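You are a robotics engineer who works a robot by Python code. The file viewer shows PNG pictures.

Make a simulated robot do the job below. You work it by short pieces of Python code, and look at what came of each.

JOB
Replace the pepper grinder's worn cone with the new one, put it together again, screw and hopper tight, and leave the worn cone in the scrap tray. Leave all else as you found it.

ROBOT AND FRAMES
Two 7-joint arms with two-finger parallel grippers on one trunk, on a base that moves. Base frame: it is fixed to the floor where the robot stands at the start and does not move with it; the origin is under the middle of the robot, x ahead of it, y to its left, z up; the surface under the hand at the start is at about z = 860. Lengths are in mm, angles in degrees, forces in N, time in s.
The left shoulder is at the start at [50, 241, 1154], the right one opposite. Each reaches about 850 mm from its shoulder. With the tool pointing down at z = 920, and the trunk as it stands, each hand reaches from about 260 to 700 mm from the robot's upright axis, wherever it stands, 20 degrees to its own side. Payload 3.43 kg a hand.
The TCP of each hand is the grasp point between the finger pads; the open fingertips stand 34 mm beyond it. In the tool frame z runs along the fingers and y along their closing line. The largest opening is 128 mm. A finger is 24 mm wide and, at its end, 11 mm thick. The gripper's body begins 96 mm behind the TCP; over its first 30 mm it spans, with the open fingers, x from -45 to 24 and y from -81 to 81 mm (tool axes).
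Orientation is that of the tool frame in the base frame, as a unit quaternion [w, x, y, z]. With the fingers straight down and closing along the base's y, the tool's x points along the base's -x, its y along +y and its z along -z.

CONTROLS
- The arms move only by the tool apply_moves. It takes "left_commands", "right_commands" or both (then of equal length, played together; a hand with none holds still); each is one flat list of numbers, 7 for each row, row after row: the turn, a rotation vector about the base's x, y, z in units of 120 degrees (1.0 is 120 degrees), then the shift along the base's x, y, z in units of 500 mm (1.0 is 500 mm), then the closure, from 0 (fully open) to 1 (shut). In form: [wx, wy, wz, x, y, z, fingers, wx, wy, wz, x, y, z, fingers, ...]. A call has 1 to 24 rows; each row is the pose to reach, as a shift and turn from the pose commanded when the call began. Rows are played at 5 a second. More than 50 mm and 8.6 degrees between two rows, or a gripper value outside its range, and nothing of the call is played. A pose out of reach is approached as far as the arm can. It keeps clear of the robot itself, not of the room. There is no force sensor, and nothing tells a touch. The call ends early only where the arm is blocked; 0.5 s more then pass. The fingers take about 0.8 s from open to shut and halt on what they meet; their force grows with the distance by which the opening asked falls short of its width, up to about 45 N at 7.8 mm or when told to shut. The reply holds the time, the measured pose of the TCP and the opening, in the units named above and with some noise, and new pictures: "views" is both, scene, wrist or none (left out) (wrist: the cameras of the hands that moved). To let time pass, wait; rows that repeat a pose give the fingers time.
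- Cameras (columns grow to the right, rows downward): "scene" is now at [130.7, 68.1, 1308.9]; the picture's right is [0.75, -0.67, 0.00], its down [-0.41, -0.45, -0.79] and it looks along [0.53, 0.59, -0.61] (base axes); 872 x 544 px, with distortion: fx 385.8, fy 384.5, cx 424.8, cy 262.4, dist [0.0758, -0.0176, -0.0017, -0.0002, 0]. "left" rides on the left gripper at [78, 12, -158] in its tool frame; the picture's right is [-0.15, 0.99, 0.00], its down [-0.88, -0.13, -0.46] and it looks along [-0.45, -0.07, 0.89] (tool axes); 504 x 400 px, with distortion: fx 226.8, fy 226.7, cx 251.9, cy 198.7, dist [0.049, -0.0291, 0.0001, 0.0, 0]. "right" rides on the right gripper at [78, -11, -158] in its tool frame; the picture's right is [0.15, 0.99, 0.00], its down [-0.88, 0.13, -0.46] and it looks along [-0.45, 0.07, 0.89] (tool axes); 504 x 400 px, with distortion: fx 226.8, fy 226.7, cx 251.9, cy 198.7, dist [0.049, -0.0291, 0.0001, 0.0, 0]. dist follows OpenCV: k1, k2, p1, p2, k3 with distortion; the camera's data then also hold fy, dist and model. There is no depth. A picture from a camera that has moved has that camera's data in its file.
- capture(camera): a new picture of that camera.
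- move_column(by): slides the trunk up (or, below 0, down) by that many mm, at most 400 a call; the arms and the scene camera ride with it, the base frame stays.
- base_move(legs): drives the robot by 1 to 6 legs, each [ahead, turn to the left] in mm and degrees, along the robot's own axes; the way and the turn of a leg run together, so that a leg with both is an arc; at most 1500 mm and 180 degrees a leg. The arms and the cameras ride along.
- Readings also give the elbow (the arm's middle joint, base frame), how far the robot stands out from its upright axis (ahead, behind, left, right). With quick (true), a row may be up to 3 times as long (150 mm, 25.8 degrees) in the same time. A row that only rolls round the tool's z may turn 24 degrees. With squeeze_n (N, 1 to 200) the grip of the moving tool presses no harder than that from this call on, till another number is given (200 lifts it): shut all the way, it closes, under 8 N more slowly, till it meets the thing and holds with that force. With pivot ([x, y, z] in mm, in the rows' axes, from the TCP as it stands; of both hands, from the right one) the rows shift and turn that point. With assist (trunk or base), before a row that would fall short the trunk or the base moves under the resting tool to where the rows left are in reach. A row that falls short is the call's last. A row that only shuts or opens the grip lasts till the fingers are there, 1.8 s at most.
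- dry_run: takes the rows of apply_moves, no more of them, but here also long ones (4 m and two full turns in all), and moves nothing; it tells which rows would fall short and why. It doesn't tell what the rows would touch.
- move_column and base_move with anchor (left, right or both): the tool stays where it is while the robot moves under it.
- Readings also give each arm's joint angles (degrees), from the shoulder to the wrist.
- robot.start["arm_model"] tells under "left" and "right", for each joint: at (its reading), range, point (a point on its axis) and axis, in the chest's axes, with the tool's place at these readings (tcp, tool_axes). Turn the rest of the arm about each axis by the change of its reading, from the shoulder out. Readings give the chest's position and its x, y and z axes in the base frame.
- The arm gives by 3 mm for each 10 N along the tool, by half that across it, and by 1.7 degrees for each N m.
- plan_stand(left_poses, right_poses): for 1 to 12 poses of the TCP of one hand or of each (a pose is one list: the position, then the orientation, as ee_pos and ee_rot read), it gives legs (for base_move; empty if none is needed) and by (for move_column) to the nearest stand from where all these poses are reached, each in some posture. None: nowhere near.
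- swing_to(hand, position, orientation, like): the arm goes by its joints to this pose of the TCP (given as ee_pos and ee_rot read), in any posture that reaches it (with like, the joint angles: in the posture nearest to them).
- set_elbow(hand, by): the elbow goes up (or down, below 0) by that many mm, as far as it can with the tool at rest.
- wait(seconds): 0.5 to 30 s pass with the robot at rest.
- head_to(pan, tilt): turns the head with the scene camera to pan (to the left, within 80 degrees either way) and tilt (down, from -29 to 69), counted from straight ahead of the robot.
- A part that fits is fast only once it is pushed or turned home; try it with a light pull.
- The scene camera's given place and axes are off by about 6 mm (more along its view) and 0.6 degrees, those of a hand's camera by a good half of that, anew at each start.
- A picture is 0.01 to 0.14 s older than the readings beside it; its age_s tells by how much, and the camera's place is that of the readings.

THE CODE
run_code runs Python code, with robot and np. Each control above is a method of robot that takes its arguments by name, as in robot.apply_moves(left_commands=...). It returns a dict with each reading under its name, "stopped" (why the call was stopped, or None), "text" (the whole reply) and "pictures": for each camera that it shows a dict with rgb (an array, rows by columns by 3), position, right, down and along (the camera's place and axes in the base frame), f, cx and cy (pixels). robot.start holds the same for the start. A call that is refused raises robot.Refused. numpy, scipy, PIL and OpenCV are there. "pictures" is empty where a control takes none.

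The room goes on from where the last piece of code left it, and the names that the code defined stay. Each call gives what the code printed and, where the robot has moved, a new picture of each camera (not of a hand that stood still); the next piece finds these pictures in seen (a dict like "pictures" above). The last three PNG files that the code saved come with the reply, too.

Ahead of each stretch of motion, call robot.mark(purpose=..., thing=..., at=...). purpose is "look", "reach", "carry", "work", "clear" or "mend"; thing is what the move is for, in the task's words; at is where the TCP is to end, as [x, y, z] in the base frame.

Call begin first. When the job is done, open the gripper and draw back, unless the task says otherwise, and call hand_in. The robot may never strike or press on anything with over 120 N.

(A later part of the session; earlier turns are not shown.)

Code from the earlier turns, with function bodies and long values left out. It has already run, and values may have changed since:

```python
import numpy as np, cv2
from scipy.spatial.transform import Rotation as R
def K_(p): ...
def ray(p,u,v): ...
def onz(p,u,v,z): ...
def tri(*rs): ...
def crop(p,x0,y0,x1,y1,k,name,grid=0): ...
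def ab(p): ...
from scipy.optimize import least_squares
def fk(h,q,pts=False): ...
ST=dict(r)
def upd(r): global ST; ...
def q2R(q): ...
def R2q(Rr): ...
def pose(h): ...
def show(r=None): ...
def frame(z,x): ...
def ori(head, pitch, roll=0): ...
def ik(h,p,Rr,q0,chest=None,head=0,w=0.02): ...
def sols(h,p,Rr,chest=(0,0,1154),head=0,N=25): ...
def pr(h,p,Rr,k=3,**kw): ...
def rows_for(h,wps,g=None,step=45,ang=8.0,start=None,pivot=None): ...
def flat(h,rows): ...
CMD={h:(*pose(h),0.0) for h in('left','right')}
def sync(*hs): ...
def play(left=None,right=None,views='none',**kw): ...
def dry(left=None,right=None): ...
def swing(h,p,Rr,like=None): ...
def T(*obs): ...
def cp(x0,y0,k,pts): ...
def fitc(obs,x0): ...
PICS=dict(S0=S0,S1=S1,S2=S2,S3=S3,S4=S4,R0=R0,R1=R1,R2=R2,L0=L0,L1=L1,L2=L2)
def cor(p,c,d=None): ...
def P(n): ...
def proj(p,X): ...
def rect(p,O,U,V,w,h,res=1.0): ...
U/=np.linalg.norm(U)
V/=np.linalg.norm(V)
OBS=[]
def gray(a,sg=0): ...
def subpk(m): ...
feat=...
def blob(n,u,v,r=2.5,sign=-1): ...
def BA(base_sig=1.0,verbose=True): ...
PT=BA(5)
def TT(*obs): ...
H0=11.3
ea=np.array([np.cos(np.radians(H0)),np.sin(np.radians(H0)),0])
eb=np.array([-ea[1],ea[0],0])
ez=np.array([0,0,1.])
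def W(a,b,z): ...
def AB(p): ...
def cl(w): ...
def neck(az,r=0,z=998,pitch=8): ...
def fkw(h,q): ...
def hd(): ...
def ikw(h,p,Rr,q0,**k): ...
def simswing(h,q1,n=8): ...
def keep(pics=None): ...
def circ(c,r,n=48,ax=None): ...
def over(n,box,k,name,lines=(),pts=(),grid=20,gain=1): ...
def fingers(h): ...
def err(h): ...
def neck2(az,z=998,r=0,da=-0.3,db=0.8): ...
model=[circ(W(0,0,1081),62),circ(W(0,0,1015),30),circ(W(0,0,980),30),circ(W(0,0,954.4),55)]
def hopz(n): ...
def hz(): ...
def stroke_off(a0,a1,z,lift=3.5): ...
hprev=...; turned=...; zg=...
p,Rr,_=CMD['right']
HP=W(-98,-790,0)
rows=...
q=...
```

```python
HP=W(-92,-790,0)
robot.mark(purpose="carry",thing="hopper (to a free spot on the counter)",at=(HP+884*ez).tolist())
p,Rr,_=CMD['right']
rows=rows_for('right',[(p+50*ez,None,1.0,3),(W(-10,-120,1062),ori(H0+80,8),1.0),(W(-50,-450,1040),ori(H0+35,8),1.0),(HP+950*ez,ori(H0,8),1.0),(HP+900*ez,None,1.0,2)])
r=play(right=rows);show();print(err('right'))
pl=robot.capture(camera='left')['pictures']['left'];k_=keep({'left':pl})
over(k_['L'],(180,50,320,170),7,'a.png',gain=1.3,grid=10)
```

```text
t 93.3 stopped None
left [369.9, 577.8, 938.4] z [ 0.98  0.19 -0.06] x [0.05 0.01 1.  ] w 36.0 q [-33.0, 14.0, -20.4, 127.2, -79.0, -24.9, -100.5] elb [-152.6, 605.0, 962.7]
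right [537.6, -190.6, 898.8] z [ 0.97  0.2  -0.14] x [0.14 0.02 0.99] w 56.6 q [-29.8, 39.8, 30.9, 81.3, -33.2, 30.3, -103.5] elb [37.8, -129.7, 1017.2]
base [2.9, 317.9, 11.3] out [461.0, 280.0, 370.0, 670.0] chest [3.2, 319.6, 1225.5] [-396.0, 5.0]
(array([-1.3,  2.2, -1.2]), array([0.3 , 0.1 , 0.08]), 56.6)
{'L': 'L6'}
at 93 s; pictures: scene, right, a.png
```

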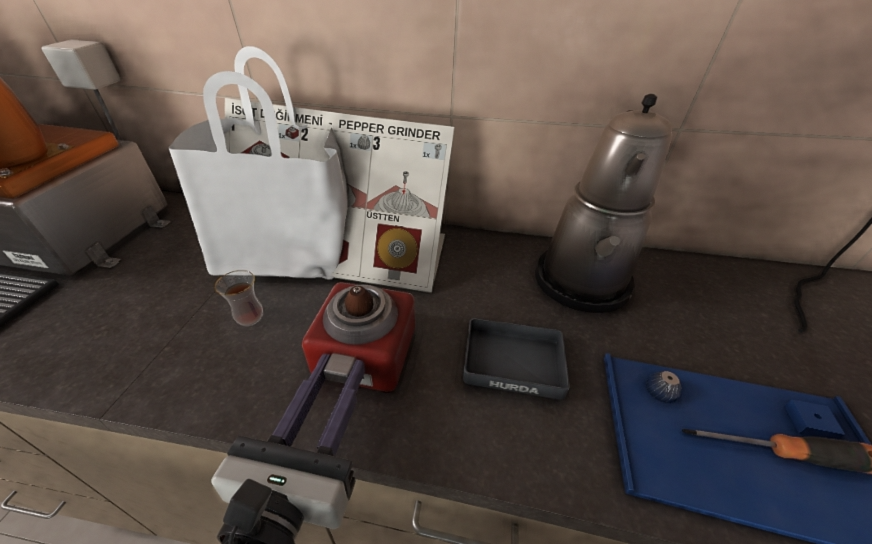

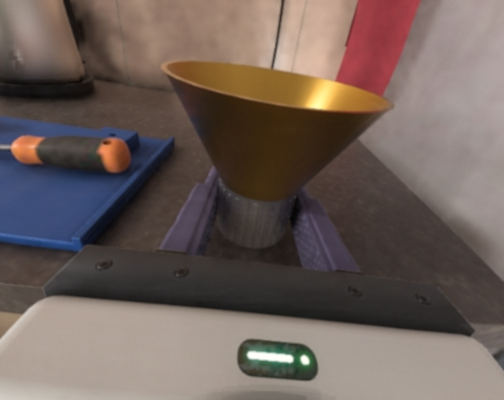

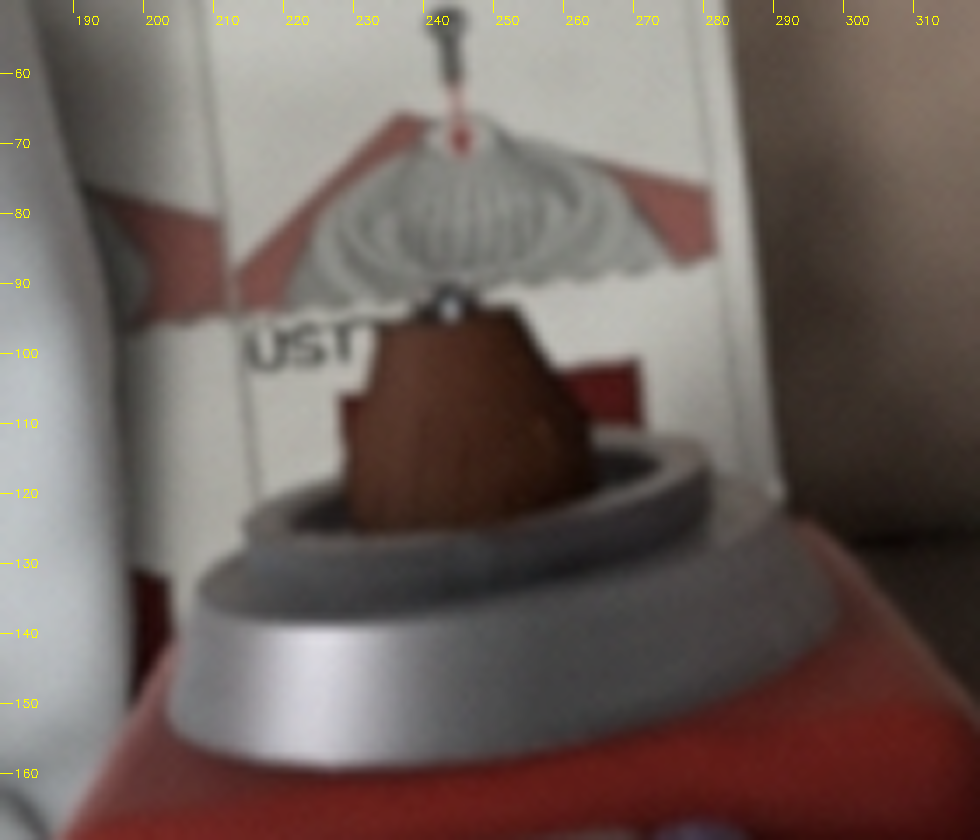

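```python
k_=keep({'scene':seen['scene'],'right':seen['right']})
r=play(right=rows_for('right',[(HP+888*ez,None,1.0,1),(HP+883*ez,None,1.0,2)]));print(err('right'));HPpose=pose('right');print(HPpose[0])
robot.mark(purpose="clear",thing="hopper",at=W(-185,-790,915).tolist())
r=play(right=rows_for('right',[(HP+885*ez,None,cl(62),1),(None,None,cl(90),2),(W(-140,-790,892),None,cl(90),2),(W(-195,-785,925),ori(H0,14),cl(90),2)]));show()
```

```text
{'S': 'S7', 'R': 'R5'}
(array([-0.9,  1.5,  2.8]), array([ 0.08, -0.17,  0.01]), 56.6)
[ 538.1 -191.2  885.8]
t 96.8 stopped None
left [369.9, 577.8, 938.4] z [ 0.98  0.19 -0.06] x [0.05 0.01 1.  ] w 36.0 q [-32.9, 14.0, -20.4, 127.2, -79.0, -24.9, -100.6] elb [-152.6, 605.0, 962.7]
right [439.4, -207.0, 925.9] z [ 0.95  0.19 -0.24] x [0.24 0.05 0.97] w 89.7 q [-54.1, 36.1, 45.6, 96.3, -33.1, 30.8, -96.9] elb [-44.3, -133.9, 1073.1]
base [2.9, 317.9, 11.3] out [445.0, 280.0, 370.0, 666.0] chest [3.0, 319.8, 1225.5] [-396.0, 5.0]
at 97 s; pictures: scene, right
```

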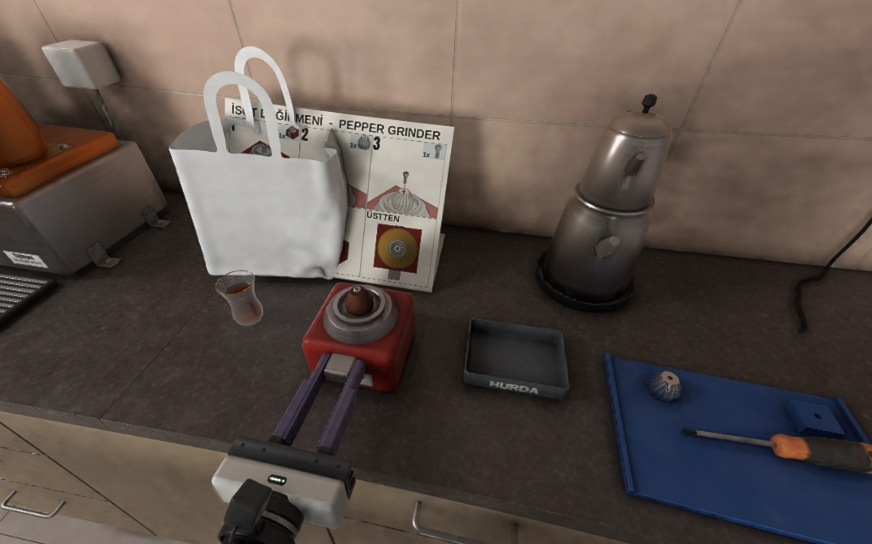

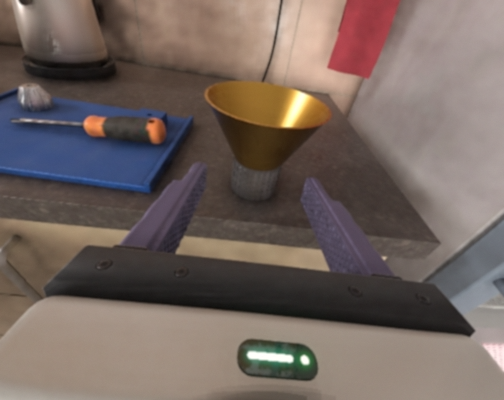

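```python
k_=keep({'scene':seen['scene'],'right':seen['right']})
crop(PICS['R6'],0,75,200,160,6,'a.png',grid=10)
crop(PICS['S0'],590,360,820,485,5,'b.png',grid=10)
crop(PICS['S8'],325,275,395,335,14,'c.png',grid=5)
```

```text
{'S': 'S8', 'R': 'R6'}
at 97 s; pictures: a.png, b.png, c.png
```

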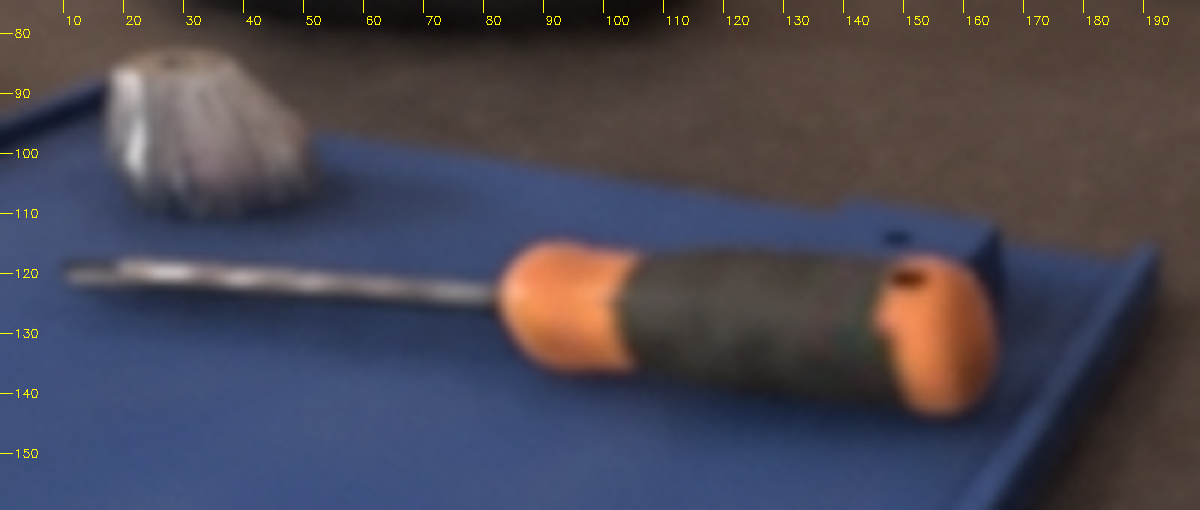

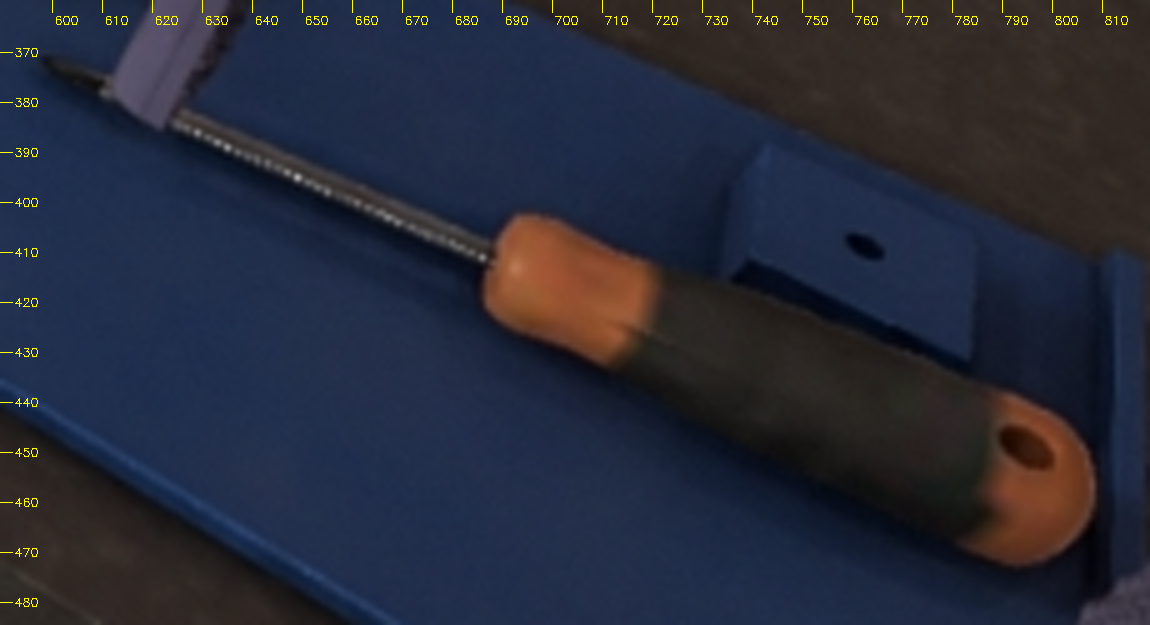

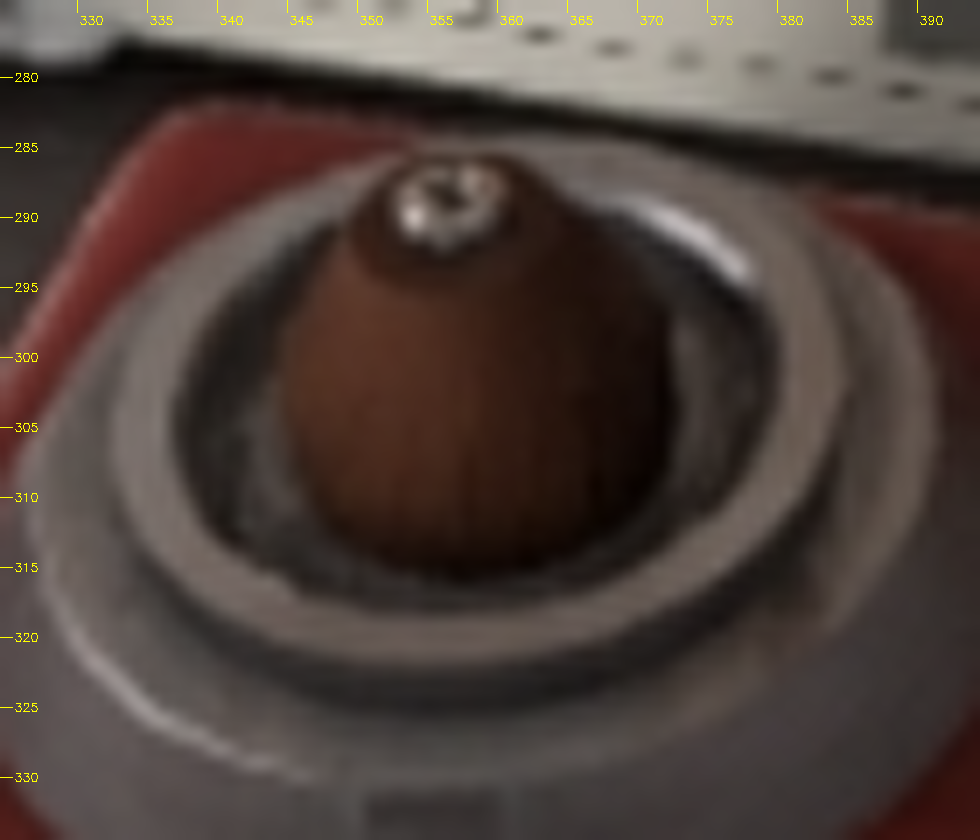

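```python
def TP(*obs):
    X,e=T(*[(P(n),u,v) for n,u,v in obs]);return AB(X),e,X
print('screw',TP(('S8',356.4,288.3),('L6',243.5,90.8)))
tip=TP(('S0',597.8,371.5),('S4',682.5,430.3),('R0',314,214.4),('R6',10.3,120.3),('L1',396,194.5));print('tip',tip)
jn=TP(('S4',774,443.9),('R0',251.5,221),('R6',84,123.7),('S0',690,410.8),('L1',455,175.3));print('jn',jn)
def raydist(n,u,v,A,D):
    o,d=ray(P(n),u,v);c=np.cross(d,D);c/=np.linalg.norm(c);dist=(A-o)@c
    M=np.c_[d,-D];t=np.linalg.lstsq(M,A-o,rcond=None)[0];return t[1],dist
A=tip[2];D=jn[2]-A;D/=np.linalg.norm(D);print(D@ea,D@eb,D[2]*100)
for n,box,pts in [('R6',(0,75,6),[(555,241),(555,370),(625,254),(630,371),(760,249),(770,397),(870,254),(880,410),(930,258),(935,416),(998,345)]),
  ('S0',(590,360,5),[(535,215),(505,325),(655,265),(615,366),(830,322),(780,465),(990,390),(960,542),(1095,500)]),
  ('R0',(170,190,6),[(465,139),(470,248),(382,150),(388,251),(270,153),(280,278),(150,163),(150,295),(94,235)])]:
    print(n,[tuple(np.round(raydist(n,*q,A,D),1)) for q in cp(*box,pts)])
print('cone',fitc([(P('R6'),cp(0,75,6,[(125,205),(200,220),(300,205)])),(P('S4'),cp(590,330,4,[(232,240),(270,278),(320,288),(362,268)])),(P('R0'),cp(170,190,6,[(822,310),(880,267),(940,280)]))],[589.6,171.2,864,19]))
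```

```text
screw (array([   0.19,    1.07, 1007.86]), array([0., 0.]), array([ 474.73,  601.29, 1007.86]))
tip (array([ -32.97, -451.84,  872.22]), array([0.9, 0.6, 0.5, 2.2, 1.4]), array([530.95, 150.65, 872.22]))
jn (array([ -29.62, -551.93,  879.04]), array([0.7, 0.1, 2.2, 2.8, 2.3]), array([553.85,  53.16, 879.04]))
0.03336409689279565 -0.9971301645846582 6.795786866802607
R6 [(np.float64(110.2), np.float64(12.1)), (np.float64(107.0), np.float64(-16.4)), (np.float64(125.2), np.float64(10.4)), (np.float64(123.7), np.float64(-15.4)), (np.float64(155.3), np.float64(13.8)), (np.float64(155.0), np.float64(-19.0)), (np.float64(179.7), np.float64(14.5)), (np.float64(179.9), np.float64(-20.2)), (np.float64(193.1), np.float64(14.7)), (np.float64(192.6), np.float64(-20.7)), (np.float64(207.5), np.float64(-3.4))]
S0 [(np.float64(106.3), np.float64(13.1)), (np.float64(107.7), np.float64(-13.9)), (np.float64(129.3), np.float64(13.2)), (np.float64(128.4), np.float64(-12.1)), (np.float64(159.8), np.float64(16.5)), (np.float64(159.4), np.float64(-17.3)), (np.float64(186.6), np.float64(16.1)), (np.float64(189.3), np.float64(-16.6)), (np.float64(206.2), np.float64(3.1))]
R0 [(np.float64(106.1), np.float64(-13.9)), (np.float64(107.9), np.float64(15.0)), (np.float64(128.4), np.float64(-13.4)), (np.float64(129.5), np.float64(13.3)), (np.float64(158.1), np.float64(-15.9)), (np.float64(158.5), np.float64(17.1)), (np.float64(189.8), np.float64(-16.8)), (np.float64(192.6), np.float64(17.7)), (np.float64(206.1), np.float64(0.4))]
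cone (array([591.19, 171.19, 868.22,  22.14]), array([ 1.6,  1.4,  1. , -1. , -0.1, -1. ,  1.4, -2.6, -0.7,  0.4]))
at 97 s; pictures: none, as the robot has not moved
```

```python
def add_card(n,fs,ref_='S0',thr=.9):
    pc=np.array([PT['card_'+f] for f in feat]);c=pc.mean(0);nn=np.linalg.svd(pc-c)[2][2]
    Uc=np.cross(nn,ez);Uc/=np.linalg.norm(Uc);Uc*=np.sign(Uc@U);Vc=np.cross(nn,Uc);Vc*=np.sign(Vc@V)
    for f in fs:
        (_,_,w,h),_=feat[f];X=PT['card_'+f]
        t=gray(rect(P(ref_),X-Uc*w-Vc*h,Uc,Vc,2*w+1,2*h+1),1.5);o=np.array([o_[2:4] for o_ in OBS if o_[0]==ref_ and o_[1]=='card_'+f][0])
        a=gray(rect(P(n),X-Uc*(w+7)-Vc*(h+7),Uc,Vc,2*w+15,2*h+15),1.5)
        x,y,cc=subpk(cv2.matchTemplate(a,t,cv2.TM_CCOEFF_NORMED))
        if cc>thr: OBS.append((n,'card_'+f,*proj(P(n),X+Uc*(x-7)+Vc*(y-7))[0],.3))
        print(n,f,round(x-7,1),round(y-7,1),round(cc,2),end=' | ')
    print()
add_card('R3',['grinder','pepper','three','screw','icon']);add_card('L6',['screw']);add_card('S8',list(feat));add_card('R4',['topc'])
for n,nm,u,v,rr in [('R6','cone',28.3,84.8,2.5),('R6','hole',149,114.2,2.5),('S8','cone',670,377,3.5),('S8','hole',818,415.4,3.5),('R5','hole',112,134,2.5)]:
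    print(n,nm,proj(P(n),PT[nm]),blob(n,u,v,rr))
    if n!='R5':OBS.append((n,nm,*blob(n,u,v,rr),.35))
OBS.append(('R6','tipblack',19.3,120,.7))
for n,u,v in [('S0',794.7,448.9),('R0',193.5,230.8),('R1',259.8,251.8),('R6',150.7,120.8)]:OBS.append((n,'butthole',u,v,.6))
PT=BA(1);print({k:AB(PT[k]) for k in('cone','hole','tipblack','butthole')})
```

```text
R3 grinder 2.1 -0.2 0.98 | R3 pepper 2.1 -0.3 0.97 | R3 three 2.2 -0.2 0.98 | R3 screw 2.0 -0.1 1.0 | R3 icon 2.1 0.4 0.97 | 
L6 screw -0.3 -1.9 0.99 | 
S8 grinder 1.0 -0.3 0.96 | S8 pepper 0.9 -0.3 0.96 | S8 three 1.2 -0.0 0.99 | S8 screw 1.0 -0.5 0.99 | S8 ustten 1.1 -0.3 0.94 | S8 top 1.7 -0.2 0.99 | S8 topc 1.1 -0.2 0.97 | S8 icon 1.0 -0.0 0.97 | 
R4 topc -7 -7 -1 | 
R6 cone [[28.15 83.35]] (np.float64(28.710244958343242), np.float64(80.14651391186898))
R6 hole [[148.79 112.64]] (np.float64(149.00878490097153), np.float64(114.28112056084609))
S8 cone [[669.62 377.35]] (np.float64(669.7733233589644), np.float64(377.4479517834434))
S8 hole [[817.35 415.76]] (np.float64(816.9363957994312), np.float64(415.6939128034652))
R5 hole [[111.15 133.34]] (np.float64(112.10094287042422), np.float64(134.4861309673174))
S [ 7.   -5.8  -5.05 -0.49  0.15 -0.3 ] +- [0.83 0.72 0.55 0.06 0.08 0.03]
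L [-2.01 -1.31 -1.98  0.73  0.15  0.2 ] +- [1.02 1.23 0.79 0.15 0.09 0.05]
R [-2.32 -2.17 -4.14 -0.05 -0.21  0.14] +- [0.85 0.79 1.17 0.09 0.11 0.08]
base [-0.5  -0.28  0.01] [0.36 0.53 0.03]
S0 rms 0.21 []
S1 rms 0.18 []
S2 rms 0.21 []
S3 rms 0.15 []
S4 rms 0.25 []
R0 rms 0.13 []
R1 rms 0.29 []
R2 rms 0.24 []
L1 rms 0.16 []
L2 rms 0.28 []
R3 rms 0.18 []
L6 rms 0.48 []
S8 rms 0.18 []
R6 rms 1.43 [('cone', [-0.5, 3.3]), ('hole', [-0.0, -1.1]), ('tipblack', [0.3, -1.7]), ('butthole', [0.3, -0.8])]
{'cone': array([  26.71, -443.1 ,  901.72]), 'hole': array([  19.34, -617.88,  887.42]), 'tipblack': array([ -35.55, -466.39,  877.54]), 'butthole': array([ -31.33, -641.01,  901.04])}
at 97 s; pictures: none, as the robot has not moved
```

```python
OBS[:]=[o for o in OBS if o[:2]!=('R6','cone')]+[('R6','cone',28.3,84.8,.4),('R5','hole',112.1,134.5,.5)]
PT=BA(1);print({k:AB(PT[k]) for k in('cone','hole','tipblack','butthole')})
print('screw',TP(('S8',356.4,288.3),('L6',243.5,90.8)))
tip=TP(('S0',597.8,371.5),('S4',682.5,430.3),('R0',314,214.4),('R6',10.3,120.3),('L1',396,194.5));print('tip',tip)
SIL=[('R6',(0,75,6),[(555,241),(555,370),(625,254),(630,371),(760,249),(770,397),(870,254),(880,410),(930,258),(935,416)]),
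  ('S0',(590,360,5),[(535,215),(505,325),(655,265),(615,366),(830,322),(780,465),(990,390),(960,542)]),
  ('R0',(170,190,6),[(465,139),(470,248),(382,150),(388,251),(270,153),(280,278),(150,163),(150,295)]),
  ('S4',(590,330,4),[(765,415),(785,512),(850,428),(868,519),(960,427),(990,550),(1080,450),(1100,567)])]
def ff(x,ret=False):
    A=W(x[0],-452,x[1]);D=W(x[2],-652,x[3])-A;D/=np.linalg.norm(D);res=[];prof=[]
    for n,box,pts in SIL:
        d=[raydist(n,*q,A,D) for q in cp(*box,pts)]
        for i in range(0,len(d),2): res.append((d[i][1]+d[i+1][1])/2);prof.append((round((d[i][0]+d[i+1][0])/2),round(abs(d[i][1]-d[i+1][1])/2,1)))
    for n,u,v in [('S0',597.8,371.5),('S4',682.5,430.3),('R0',314,214.4),('R6',10.3,120.3),('L1',396,194.5),('S4',730,436.8),('R6',50,121.4),('R0',280,217.9),('L1',430,183.8)]: res.append(raydist(n,u,v,A,D)[1])
    return (sorted(prof),A,D) if ret else res
o=least_squares(ff,[-33,874,-27,882]);print(o.x,o.fun);prof,SDA,SDD=ff(o.x,True);print(prof)
print([raydist(n,*cp(*b,[q])[0],SDA,SDD) for n,b,q in[('R6',(0,75,6),(998,345)),('S0',(590,360,5),(1095,500)),('R0',(170,190,6),(94,235))]])
```

```text
S [ 6.66 -6.02 -4.78 -0.51  0.2  -0.28] +- [0.83 0.72 0.53 0.06 0.08 0.03]
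L [-2.07 -1.64 -1.8   0.68  0.19  0.21] +- [1.01 1.24 0.79 0.15 0.09 0.05]
R [-1.74 -3.13 -4.52 -0.16 -0.29  0.28] +- [0.75 0.67 1.15 0.07 0.09 0.07]
base [-0.38 -0.14  0.  ] [0.36 0.53 0.03]
S0 rms 0.19 []
S1 rms 0.21 []
S2 rms 0.11 []
S3 rms 0.14 []
S4 rms 0.25 []
R0 rms 0.15 []
R1 rms 0.33 [('cardBR', [0.3, 0.8])]
R2 rms 0.26 []
L1 rms 0.17 []
L2 rms 0.26 []
R3 rms 0.21 []
L6 rms 0.49 []
R5 rms 0.56 []
S8 rms 0.18 []
R6 rms 0.4 [('tipblack', [0.2, -0.9])]
{'cone': array([  26.54, -443.24,  901.59]), 'hole': array([  19.13, -618.12,  887.39]), 'tipblack': array([ -35.83, -466.37,  877.82]), 'butthole': array([ -31.9 , -641.08,  901.5 ])}
screw (array([  -0.76,   -0.67, 1008.74]), array([0.7, 0.7]), array([ 474.13,  599.39, 1008.74]))
tip (array([ -35.07, -452.19,  874.83]), array([0.2, 0.3, 0.3, 0.9, 1. ]), array([528.96, 149.9 , 874.83]))
[-35.05 874.95 -26.16 884.77] [ 0.03 -0.17 -0.04 -0.01 -0.06 -0.43  0.52 -0.32 -0.02  0.05 -0.56  0.06 -0.17 -0.4   0.27  0.9  -0.12  0.03 -0.3   0.09 -1.01  0.74  0.39  1.21
 -0.34 -0.36]
[(107, np.float64(14.3)), (108, np.float64(13.5)), (108, np.float64(14.5)), (111, np.float64(13.8)), (123, np.float64(13.0)), (129, np.float64(12.7)), (130, np.float64(13.5)), (133, np.float64(12.8)), (153, np.float64(16.5)), (159, np.float64(16.7)), (160, np.float64(16.9)), (162, np.float64(17.0)), (178, np.float64(17.5)), (189, np.float64(16.4)), (191, np.float64(16.2)), (191, np.float64(17.8)), (193, np.float64(17.4))]
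[(np.float64(205.74635703899244), np.float64(-0.35028991217414535)), (np.float64(207.34734898168892), np.float64(3.3858760384970146)), (np.float64(207.8907985337459), np.float64(-0.19400069885349797))]
at 97 s; pictures: none, as the robot has not moved
```

```python
SDg=SDA+125*SDD
zt=-ez-SDD*(-ez@SDD);zt/=np.linalg.norm(zt)
Rsd=frame(zt,SDD);Psd=SDg-20*zt
print(AB(SDg),AB(Psd),AB(Psd+34*zt))
ch=ST['chest position']
pr('right',Psd+90*ez,Rsd,chest=ch,head=hd(),k=8)
RH=ori(H0+80,0);PH=W(0,0,1165)-20*RH.as_matrix()[:,2]
pr('right',PH,RH,chest=ch,head=hd(),k=6)
def Ldown(yaw): return frame(-ez,[np.cos(np.radians(H0+yaw)),np.sin(np.radians(H0+yaw)),0])
pr('left',W(0,0,1228),Ldown(170),chest=ch,head=hd(),k=8)
pr('left',W(0,0,1300),Ldown(170),chest=ch,head=hd(),k=8)
```

```text
[ -29.51 -576.73  881.07] [ -29.55 -575.75  901.05] [ -29.48 -577.41  867.09]
right [559.  30. 991.] n 18
    28 [ 100.   61. -103.   90.   92.  -87.  -64.] [ 215. -503.   24.]
    27 [ 97.  61. -99.  90.  91. -88. -64.] [ 215. -504.   17.]
    20 [ 84.  61. -81.  90. -96.  95. 115.] [ 215. -504.  -16.]
    13 [-53. 130.  34.  90. 112. -68. -69.] [ 224. -473.  111.]
    12 [-54. 129.  37.  90. -69.  69. 112.] [ 223. -476.  106.]
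    7 [119. -16. 131.  90.  56.  59.  33.] [ 321. -169.  134.]
    3 [-44. 144.  12.  90. 133. -54. -78.] [ 241. -420.  168.]
    3 [-44. 144.  12.  90. -47.  54. 102.] [ 241. -420.  168.]
right [ 475.  580. 1165.] n 13
    44 [  88.   22.  -98.   90.   35.   15. -128.] [ 345. -337.  -13.]
    42 [ 65.  19. -68.  90. -60.  21. -52.] [ 325. -324. -118.]
    42 [ 66.  19. -69.  90. 122. -20. 126.] [ 326. -326. -114.]
    40 [ 62.  17. -63.  90. -68.  24. -48.] [ 320. -316. -134.]
    38 [  94.   20. -106.   90. -126.  -19.   38.] [ 347. -331.   14.]
    35 [  98.   19. -112.   90. -116.  -22.   32.] [ 347. -325.   34.]
left [ 475.  600. 1228.] n 7
    19 [ 133.   23. -120.   68.  129.  -96.   27.] [270. 348. 192.]
    13 [ 140.   19. -134.   68.  141.  -91.   21.] [253. 326. 219.]
    11 [ 124.   26. -103.   68.  -63.  104. -148.] [289. 362. 157.]
    9 [ 121.   27.  -98.   68.  -66.  106. -147.] [295. 364. 146.]
    8 [ 121.   27.  -97.   68.  -67.  107. -147.] [296. 364. 144.]
    3 [ 115.   27.  -86.   68.  -74.  112. -145.] [308. 365. 121.]
    3 [ 115.   27.  -86.   68.  -74.  112. -145.] [308. 365. 121.]
left [ 475.  600. 1300.] n 11
    10 [ 138.   16. -125.   53.  -43.  105. -161.] [260. 309. 219.]
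    3 [ 130.   19. -105.   53.  121. -112.   25.] [282. 326. 189.]
    3 [ 130.   19. -105.   53.  121. -112.   25.] [282. 326. 189.]
    3 [ 130.   19. -105.   53.  -59.  112. -155.] [282. 326. 189.]
    3 [ 130.   19. -105.   53.  -59.  112. -155.] [282. 326. 189.]
    3 [ 130.   19. -105.   53.  -59.  112. -155.] [282. 326. 189.]
    3 [ 130.   19. -105.   53.  121. -112.   25.] [282. 326. 189.]
    3 [ 130.   19. -105.   53.  121. -112.   25.] [282. 326. 189.]
at 97 s; pictures: none, as the robot has not moved
```

```python
def follow(h,rows,q=None,every=2,w=0.02):
    q=np.array(ST[h+'_joint angles']) if q is None else q
    for i,(p_,R_,g) in enumerate(rows):
        q,e,el=ikw(h,p_,R_,q,w=w)
        if i%every==0 or i==len(rows)-1: print(i,np.round(AB(p_)),np.round(q),round(e),np.round(el))
    return q
rr=rows_for('right',[(W(-185,-740,1020),ori(H0,35),cl(80)),(W(-90,-610,1040),ori(H0-40,70),cl(60)),(Psd+80*ez,Rsd,cl(50)),(Psd,Rsd,cl(50))])
print(len(rr));dry(right=rr);follow('right',rr,every=3)
for sgn in (1,-1):
    lr=rows_for('left',[(W(-125,0,945),None,cl(62)),(W(-110,60,1040),ori(H0,10),cl(62)),(W(-40,60,1150),ori(H0,55),cl(62)),(W(-20,30,1200),Ldown(sgn*40),cl(62)),(W(0,0,1217),Ldown(sgn*120),cl(62)),(W(0,0,1217),Ldown(170),cl(62))])
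    print(len(lr));dry(left=lr);follow('left',lr,every=4)
```

```text
19
every row is in reach
0 [-192. -770.  957.] [-63.  39.  53. 107. -51.  26. -72.] 0 [-151. -448. -116.]
3 [-171. -721. 1023.] [ -63.   46.   69.  126. -104.   50.    0.] 0 [-126. -477.  -99.]
6 [-131. -666. 1031.] [ -60.   71.   66.  131. -118.   74.   49.] 0 [ -20. -540.  -50.]
9 [ -90. -610. 1040.] [ -61.  100.   65.  119. -103.   87.   78.] 0 [ 118. -543.   28.]
12 [ -64. -595. 1015.] [-63. 111.  61. 107. -95.  83.  97.] 0 [ 166. -525.   48.]
15 [ -38. -581.  989.] [-63. 120.  53.  94. -83.  77. 111.] 0 [ 208. -500.   67.]
18 [ -30. -576.  901.] [-63. 134.  29.  87. -68.  54. 112.] 0 [ 256. -458.   85.]
34
left hand would fall short: row 3, 4, 5, 6, 7, 8, 9, 10, 11, 12, 13, 14, 15, 16, 17, 18, 19 (row 3: joint 4 at its end (1 is at the shoulder); short by 45.0 mm and 3.0 degrees; another posture of the arm reaches the last pose; with assist the robot looks for a place from which the rows are in reach)
0 [-125.   -0.  945.] [-37.  14. -21. 130. -82. -26. -99.] 0 [-115.  311. -254.]
4 [ -98.   60. 1058.] [  67.   68. -107.  141.  -26.  -76.  -77.] 66 [170. 522. -58.]
8 [ -52.   60. 1132.] [ 134.   63. -119.  135.   70.  -70. -104.] 0 [169. 510. 101.]
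12 [ -31.   47. 1171.] [ 134.   47. -114.  107.  102.  -82. -106.] 0 [219. 454. 151.]
16 [ -20.   30. 1200.] [ 129.   33. -113.   79.  121.  -97.  -99.] 0 [263. 397. 164.]
20 [ -12.   18. 1207.] [ 131.   29. -117.   76.  125.  -95.  -68.] 0 [265. 378. 177.]
24 [  -4.    6. 1214.] [ 133.   25. -121.   72.  129.  -94.  -39.] 0 [266. 358. 190.]
28 [   0.    0. 1217.] [ 135.   22. -126.   70.  133.  -93.  -11.] 0 [264. 343. 201.]
32 [   0.    0. 1217.] [ 138.   20. -131.   70.  138.  -90.   16.] 0 [258. 335. 211.]
33 [   0.    0. 1217.] [ 138.   20. -132.   70.  139.  -90.   22.] 0 [257. 333. 213.]
36
left hand would fall short: row 2, 3, 4, 5, 6, 7, 8, 9, 10, 11, 12, 13, 14, 15, 16, 17, 18, 19, 20, 21, 22, 23, 24 (row 2: joint 4 at its end (1 is at the shoulder); short by 8.0 mm and 1.0 degrees; another posture of the arm reaches the last pose; with assist the robot looks for a place from which the rows are in reach)
0 [-125.   -0.  945.] [-37.  14. -21. 130. -82. -26. -99.] 0 [-115.  311. -254.]
4 [ -98.   60. 1058.] [  67.   68. -107.  141.  -26.  -76.  -77.] 66 [170. 522. -58.]
8 [ -52.   60. 1132.] [ 134.   63. -119.  135.   70.  -70. -104.] 0 [169. 510. 101.]
12 [ -31.   47. 1171.] [ 132.   51. -112.  108.  104.  -80. -144.] 0 [210. 470. 136.]
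16 [ -20.   30. 1200.] [ 109.   36.  -80.   82.  103. -112. -169.] 10 [296. 408.  90.]
20 [ -12.   18. 1207.] [ 104.   35.  -72.  101.  101. -112. -169.] 118 [304. 405.  72.]
24 [  -4.    6. 1214.] [ 103.   31.  -68.  117.  102. -112. -169.] 227 [316. 384.  72.]
28 [   0.    0. 1217.] [ 105.   24.  -67.  135.  103. -112. -169.] 326 [328. 350.  85.]
32 [   0.    0. 1217.] [ 110.    8.  -66.  141.  111. -112. -169.] 412 [337. 267. 115.]
35 [   0.    0. 1217.] [ 107.  -11.  -16.  141.  161. -112. -169.] 465 [334. 175. 108.]
at 97 s; pictures: scene
```

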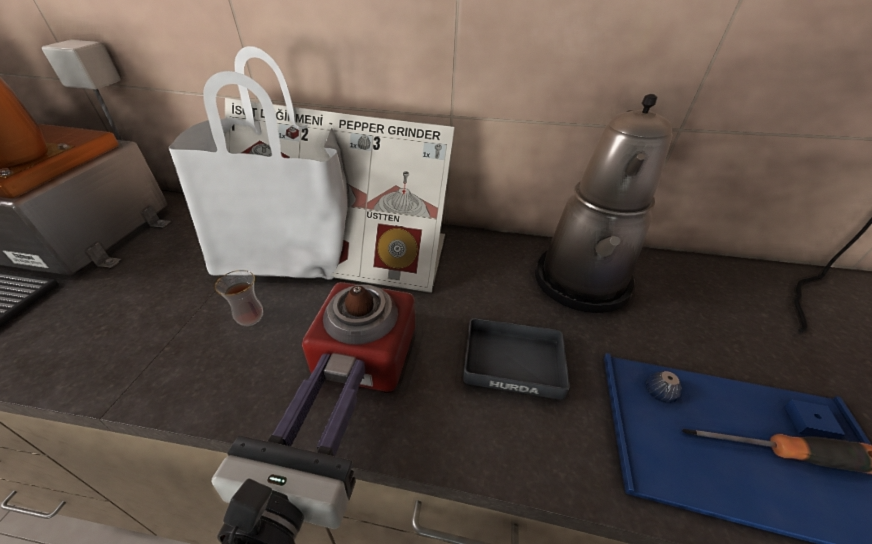

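```python
LH=Ldown(-10);PL=W(0,0,1217)
lr=rows_for('left',[(W(-112,-2,940),None,cl(56)),(W(-112,15,982),ori(H0,3),cl(62)),(W(-45,55,1030),ori(H0,5),cl(62)),(W(0,70,1085),ori(H0,25),cl(62)),(W(0,45,1165),ori(H0-5,58),cl(62)),(PL,LH,cl(62))])
print(len(lr));dry(left=lr);follow('left',lr,every=3)
PH=W(0,0,1154)-20*RH.as_matrix()[:,2]
def drywp(**kw):
    a={}
    for h,wps in kw.items(): a[h+'_commands']=flat(h,[(np.array(w[0]),w[1],w[2] if len(w)>2 and w[2] is not None else 0) for w in wps])
    t=robot.dry_run(**a)['text'];print(t);return t
wpA=[(W(-185,-740,1020),ori(H0,35),cl(80)),(W(-90,-610,1040),ori(H0-40,70),cl(60)),(Psd+80*ez,Rsd,cl(50)),(Psd,Rsd,cl(50))]
def mid(R1,R2,f): return R.from_rotvec((R2*R1.inv()).as_rotvec()*f)*R1
wpB=[(Psd+100*ez,Rsd,1),(W(-60,-400,1100),mid(Rsd,RH,.5),1),(PH-70*ea,RH,1),(PH,RH,1)]
drywp(right=wpA+wpB)
q=follow('right',rows_for('right',wpA+wpB),every=3)
```

```text
19
every row is in reach
0 [-112.   -2.  940.] [ -34.   14.  -21.  128.  -80.  -25. -100.] 0 [-103.  307. -262.]
3 [-90.  28. 998.] [ -27.   26.  -20.  138.  -53.  -37. -118.] 0 [ -59.  369. -261.]
6 [ -30.   60. 1048.] [  -4.   39.  -19.  141.  -16.  -58. -130.] 0 [  53.  433. -244.]
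9 [   0.   65. 1101.] [  30.   39.  -18.  136.   23.  -92. -142.] 0 [ 187.  433. -203.]
12 [   0.   50. 1149.] [  60.   39.  -29.  120.   51. -112. -138.] 0 [ 273.  429. -107.]
15 [   0.   27. 1186.] [  90.   39.  -55.   98.   79. -112. -134.] 0 [301. 424.  13.]
18 [   0.    0. 1217.] [ 113.   28.  -84.   70.  104. -112. -144.] 0 [311. 368. 111.]
right hand would fall short: row 7, 8 (row 7: joint 1, 4, 5 at its end (1 is at the shoulder); short by 289.0 mm and 66.0 degrees; another posture of the arm reaches the last pose; with assist the robot looks for a place from which the rows are in reach)
0 [-192. -770.  957.] [-63.  39.  53. 107. -51.  26. -72.] 0 [-151. -448. -116.]
3 [-171. -721. 1023.] [ -63.   46.   69.  126. -104.   50.    0.] 0 [-126. -477.  -99.]
6 [-131. -666. 1031.] [ -60.   71.   66.  131. -118.   74.   49.] 0 [ -20. -540.  -50.]
9 [ -90. -610. 1040.] [ -61.  100.   65.  119. -103.   87.   78.] 0 [ 118. -543.   28.]
12 [ -64. -595. 1015.] [-63. 111.  61. 107. -95.  83.  97.] 0 [ 166. -525.   48.]
15 [ -38. -581.  989.] [-63. 120.  53.  94. -83.  77. 111.] 0 [ 208. -500.   67.]
18 [ -30. -576.  901.] [-63. 134.  29.  87. -68.  54. 112.] 0 [ 256. -458.   85.]
21 [ -30. -576. 1001.] [-49. 132.  30.  90. -64.  67. 110.] 0 [ 224. -466.  126.]
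24 [ -38. -528. 1028.] [-37. 125.  28. 112. -82.  56. 114.] 0 [ 175. -491.  135.]
27 [ -46. -480. 1055.] [ -30.  116.   27.  128. -102.   48.  115.] 0 [ 138. -515.  116.]
30 [ -54. -432. 1082.] [ -28.  107.   26.  138. -122.   42.  111.] 0 [ 111. -536.   78.]
33 [ -61. -365. 1105.] [ -41.  105.   34.  141. -145.   30.  113.] 6 [ 123. -537.   60.]
36 [ -65. -262. 1120.] [ -63.  115.   58.  140. -161.   26.  114.] 28 [ 186. -514.   57.]
39 [ -69. -158. 1134.] [ -63.  132.   64.  130. -161.   16.  107.] 70 [ 250. -460.   92.]
42 [ -72.  -54. 1149.] [ -63.  144.   67.  119. -161.    1.   93.] 101 [ 287. -408.  112.]
45 [  -3.  -20. 1154.] [ -63.  144.   56.  113. -102.  -20.   24.] 121 [ 287. -410.  108.]
at 97 s; pictures: scene
```

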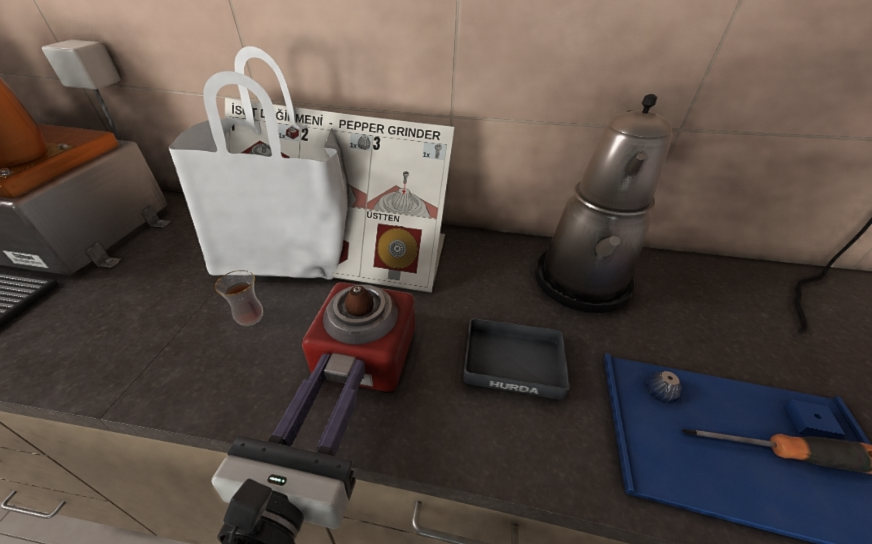

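```python
wpB=[(Psd+100*ez,Rsd,1),(W(-10,-360,1090),mid(Rsd,RH,.5),1),(W(-40,-160,1140),mid(Rsd,RH,.85),1),(PH-60*ea,RH,1),(PH,RH,1)]
cands=[[(W(-195,-735,985),ori(H0+5,14),cl(80)),(W(-90,-560,1010),ori(H0+15,20),cl(70)),(W(-30,-520,1020),ori(H0-10,55),cl(60))],
       [(W(-195,-735,985),ori(H0+10,14),cl(80)),(W(-70,-520,1020),ori(H0+25,20),cl(70)),(W(-20,-480,1020),ori(H0,60),cl(60))],
       [(W(-195,-735,985),ori(H0+10,14),cl(80)),(W(-30,-560,1020),ori(H0+15,15),cl(70)),(W(0,-540,1020),ori(H0-10,55),cl(60))]]
for c in cands:
    wpA=c+[(Psd+80*ez,Rsd,cl(50)),(Psd,Rsd,cl(50))]
    drywp(right=wpA+wpB);q=follow('right',rows_for('right',wpA+wpB),every=5)
```

```text
every row is in reach
0 [-195. -760.  955.] [-60.  36.  49. 104. -33.  30. -94.] 0 [-152. -437. -132.]
5 [-111. -595. 1005.] [-55.  46.  42. 129. -99.  20. -24.] 0 [-110. -473. -131.]
10 [ -50. -533. 1017.] [  -0.   54.    6.  134. -140.   79.   35.] 0 [  69. -494. -180.]
15 [ -30. -535. 1009.] [  32.   43.  -15.  119. -143.  112.   58.] 0 [ 189. -449. -184.]
20 [ -30. -561.  992.] [  48.   51.  -33.  102. -125.  112.   94.] 0 [ 213. -475. -124.]
25 [ -30. -576.  901.] [  45.   51.  -39.   87. -120.  101.  108.] 0 [ 206. -474. -135.]
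30 [ -26. -537. 1017.] [  55.   56.  -40.  103. -114.  105.  109.] 0 [ 210. -491.  -92.]
35 [ -17. -438. 1058.] [  49.   60.  -37.  126. -123.   84.   99.] 0 [ 185. -503.  -98.]
40 [ -14. -335. 1096.] [  42.   59.  -39.  134. -135.   56.   80.] 0 [ 175. -500. -117.]
45 [ -33. -210. 1128.] [  46.   50.  -52.  129. -139.   30.   53.] 0 [ 210. -468. -140.]
50 [ -58.  -55. 1150.] [  73.   32.  -84.  109. -129.    3.   29.] 0 [ 313. -387.  -78.]
53 [  -3.  -20. 1154.] [  90.   21. -103.   89. -132.  -17.   41.] 0 [ 347. -333.   -4.]
every row is in reach
0 [-195. -760.  955.] [-59.  37.  49. 101. -33.  33. -94.] 0 [-148. -441. -132.]
5 [-112. -592. 1008.] [-63.  53.  46. 125. -62.  17. -57.] 0 [-100. -497.  -92.]
10 [ -45. -500. 1020.] [ -30.   90.   17.  133. -134.   40.   51.] 0 [  70. -551.   -3.]
15 [ -22. -496. 1014.] [ -44.  126.   32.  118. -101.   52.   77.] 0 [ 196. -484.  128.]
20 [ -26. -536.  997.] [-48. 129.  34. 106. -86.  60.  97.] 0 [ 213. -474.  124.]
25 [ -30. -576.  981.] [-54. 130.  34.  90. -69.  67. 112.] 0 [ 227. -473.  108.]
30 [ -30. -576. 1001.] [-49. 132.  30.  90. -64.  67. 110.] 0 [ 224. -466.  126.]
35 [ -21. -478. 1041.] [-37. 126.  30. 119. -94.  47. 118.] 0 [ 179. -486.  140.]
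40 [ -12. -380. 1082.] [ -45.  120.   38.  132. -137.   35.  126.] 0 [ 176. -505.  106.]
45 [ -25. -260. 1115.] [ -63.  121.   57.  132. -161.   23.  117.] 29 [ 210. -498.   69.]
50 [ -46. -125. 1144.] [ -63.  138.   64.  119. -161.    4.   99.] 82 [ 271. -433.  103.]
55 [  -3.  -20. 1154.] [ -63.  144.   56.  113. -102.  -20.   24.] 121 [ 287. -410.  108.]
every row is in reach
0 [-195. -760.  955.] [-59.  37.  49. 101. -33.  33. -94.] 0 [-148. -441. -132.]
5 [ -85. -618. 1008.] [-63.  58.  42. 121. -45.   5. -71.] 0 [ -79. -512.  -82.]
10 [ -15. -550. 1020.] [ -61.   91.   46.  128.   32.  -39. -114.] 0 [  72. -551.   -4.]
15 [  -5. -546. 1013.] [ -59.  115.   51.  115.   68.  -64. -101.] 0 [ 179. -516.   64.]
20 [ -19. -563.  995.] [-62. 121.  53. 102.  86. -72. -79.] 0 [ 208. -500.   69.]
25 [ -30. -576.  941.] [-63. 127.  41.  89. 105. -65. -66.] 0 [ 234. -480.   77.]
30 [ -28. -556. 1009.] [-46. 130.  30.  97. 110. -62. -69.] 0 [ 212. -471.  133.]
35 [ -19. -458. 1050.] [-37. 125.  31. 123.  78. -44. -60.] 0 [ 175. -490.  137.]
40 [ -10. -360. 1090.] [-48. 119.  40. 133.  34. -32. -53.] 0 [ 180. -507.   95.]
45 [ -29. -235. 1121.] [-63. 129.  47. 131. -25. -28. -26.] 0 [ 239. -474.   81.]
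50 [ -52.  -90. 1147.] [-63. 144.  51. 121. -73. -26.   1.] 45 [ 287. -411.  107.]
54 [  -3.  -20. 1154.] [ -63.  144.   56.  113. -102.  -20.   24.] 121 [ 287. -410.  108.]
at 97 s; pictures: scene
```

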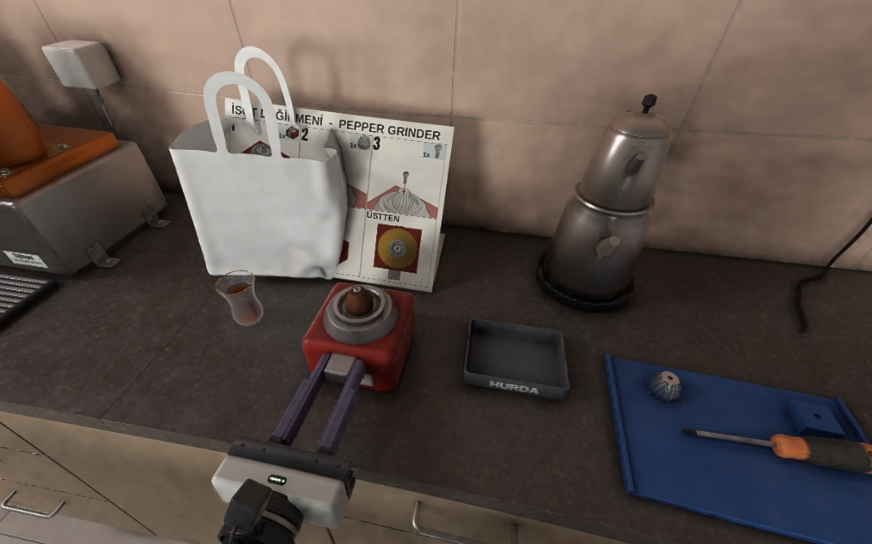

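```python
robot.mark(purpose="reach",thing="screwdriver (right), and left hand up to take it over",at=Psd.tolist())
rr=rows_for('right',[(W(-197,-735,998),ori(H0+5,14),cl(80)),(W(-90,-560,1015),ori(H0+15,20),cl(70)),(W(-30,-520,1020),ori(H0-10,55),cl(60)),(Psd+60*ez,Rsd,cl(52))])
lr=rows_for('left',[(W(-107.5,-2,938.5),None,cl(56)),(W(-112,5,982),ori(H0,3),cl(62),2),(W(-45,55,1035),ori(H0,5),cl(62),3),(W(0,70,1085),ori(H0,25),cl(62),4),(W(0,45,1165),ori(H0-5,58),cl(62),6),(PL,LH,cl(62),7)])
print(len(rr),len(lr))
if 'every' in dry(left=lr,right=rr):
    r=play(left=lr,right=rr);show();print(err('left'),err('right'))
```

```text
24 23
every row is in reach
t 102.0 stopped None
left [473.7, 600.6, 1218.0] z [-0. -0. -1.] x [ 1.    0.02 -0.  ] w 62.4 q [109.2, 27.4, -77.5, 70.1, 99.9, -115.5, -143.2] elb [245.6, 740.8, 1317.3]
right [557.7, 31.5, 961.0] z [ 0.01 -0.05 -1.  ] x [ 0.24 -0.97  0.05] w 52.8 q [55.9, 54.6, -45.7, 89.7, -112.5, 105.7, 111.5] elb [310.4, -114.5, 1129.2]
base [2.9, 318.0, 11.3] out [614.0, 280.0, 436.0, 557.0] chest [2.5, 320.5, 1223.3] [-396.0, 5.0]
(array([-0.9,  0.6,  1. ]), array([-0.  ,  0.11, -0.04]), 62.4) (array([-0.5,  1.8, -0. ]), array([-0.17,  0.33,  0.2 ]), 52.8)
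at 102 s; pictures: scene, right, left
```

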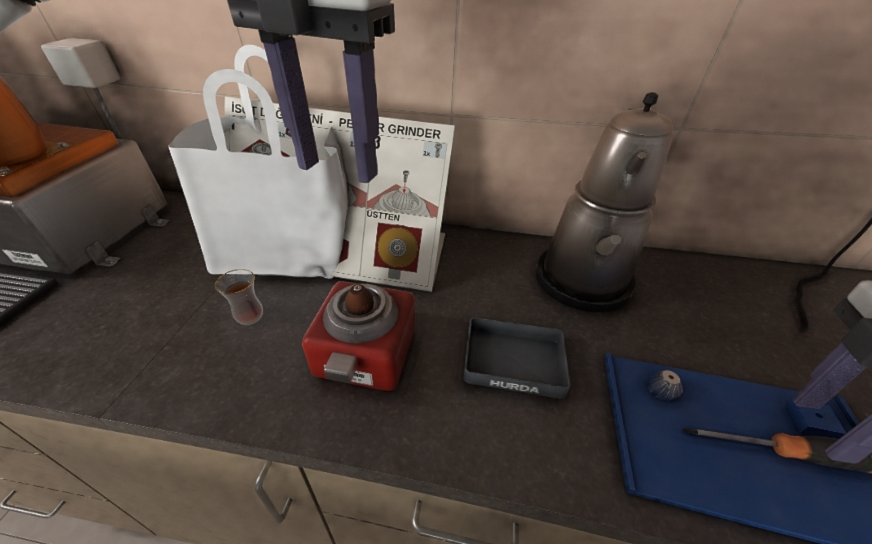

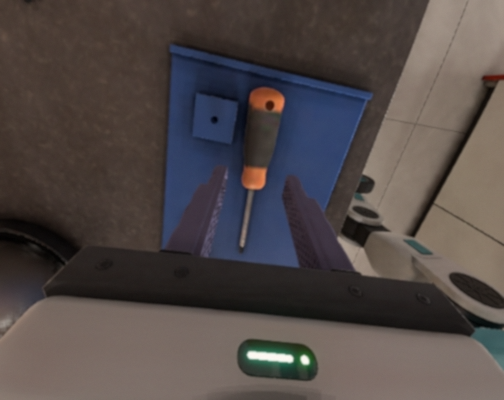

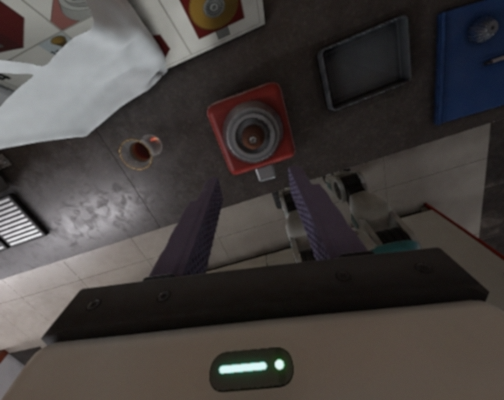

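```python
k_=keep()
PROF=[(0,1),(6,2.6),(14,3),(100,3),(101,10),(104,13),(109,14.2),(116,13.6),(126,12.8),(140,14.3),(158,16.6),(180,17.3),(192,16.6),(202,11),(207,0)]
def sd_outline(n,A,D):
    o=P(n)['position'];c=np.cross(A+120*D-o,D);c/=np.linalg.norm(c)
    return [np.array([A+s_*D+sg*r_*c for s_,r_ in PROF]) for sg in(1,-1)]
over('R7',(180,70,320,265),5,'a.png',sd_outline('R7',SDA,SDD),[PT['hole'],PT['butthole'],PT['tipblack']],grid=10)
over('L7',(195,70,310,195),8,'b.png',[circ(W(0,0,954.4),55),circ(W(0,0,982),38)],[W(0,0,1009)],gain=1.6,grid=10)
print(proj(P('L7'),PT['cone']),proj(P('L7'),PT['card_topc']))
crop(PICS['L7'],430,0,504,80,8,'c.png',grid=10)
```

```text
{'S': 'S9', 'R': 'R7', 'L': 'L7'}
[[492.45  29.83]] [[215.65   7.08]]
at 102 s; pictures: a.png, b.png, c.png
```

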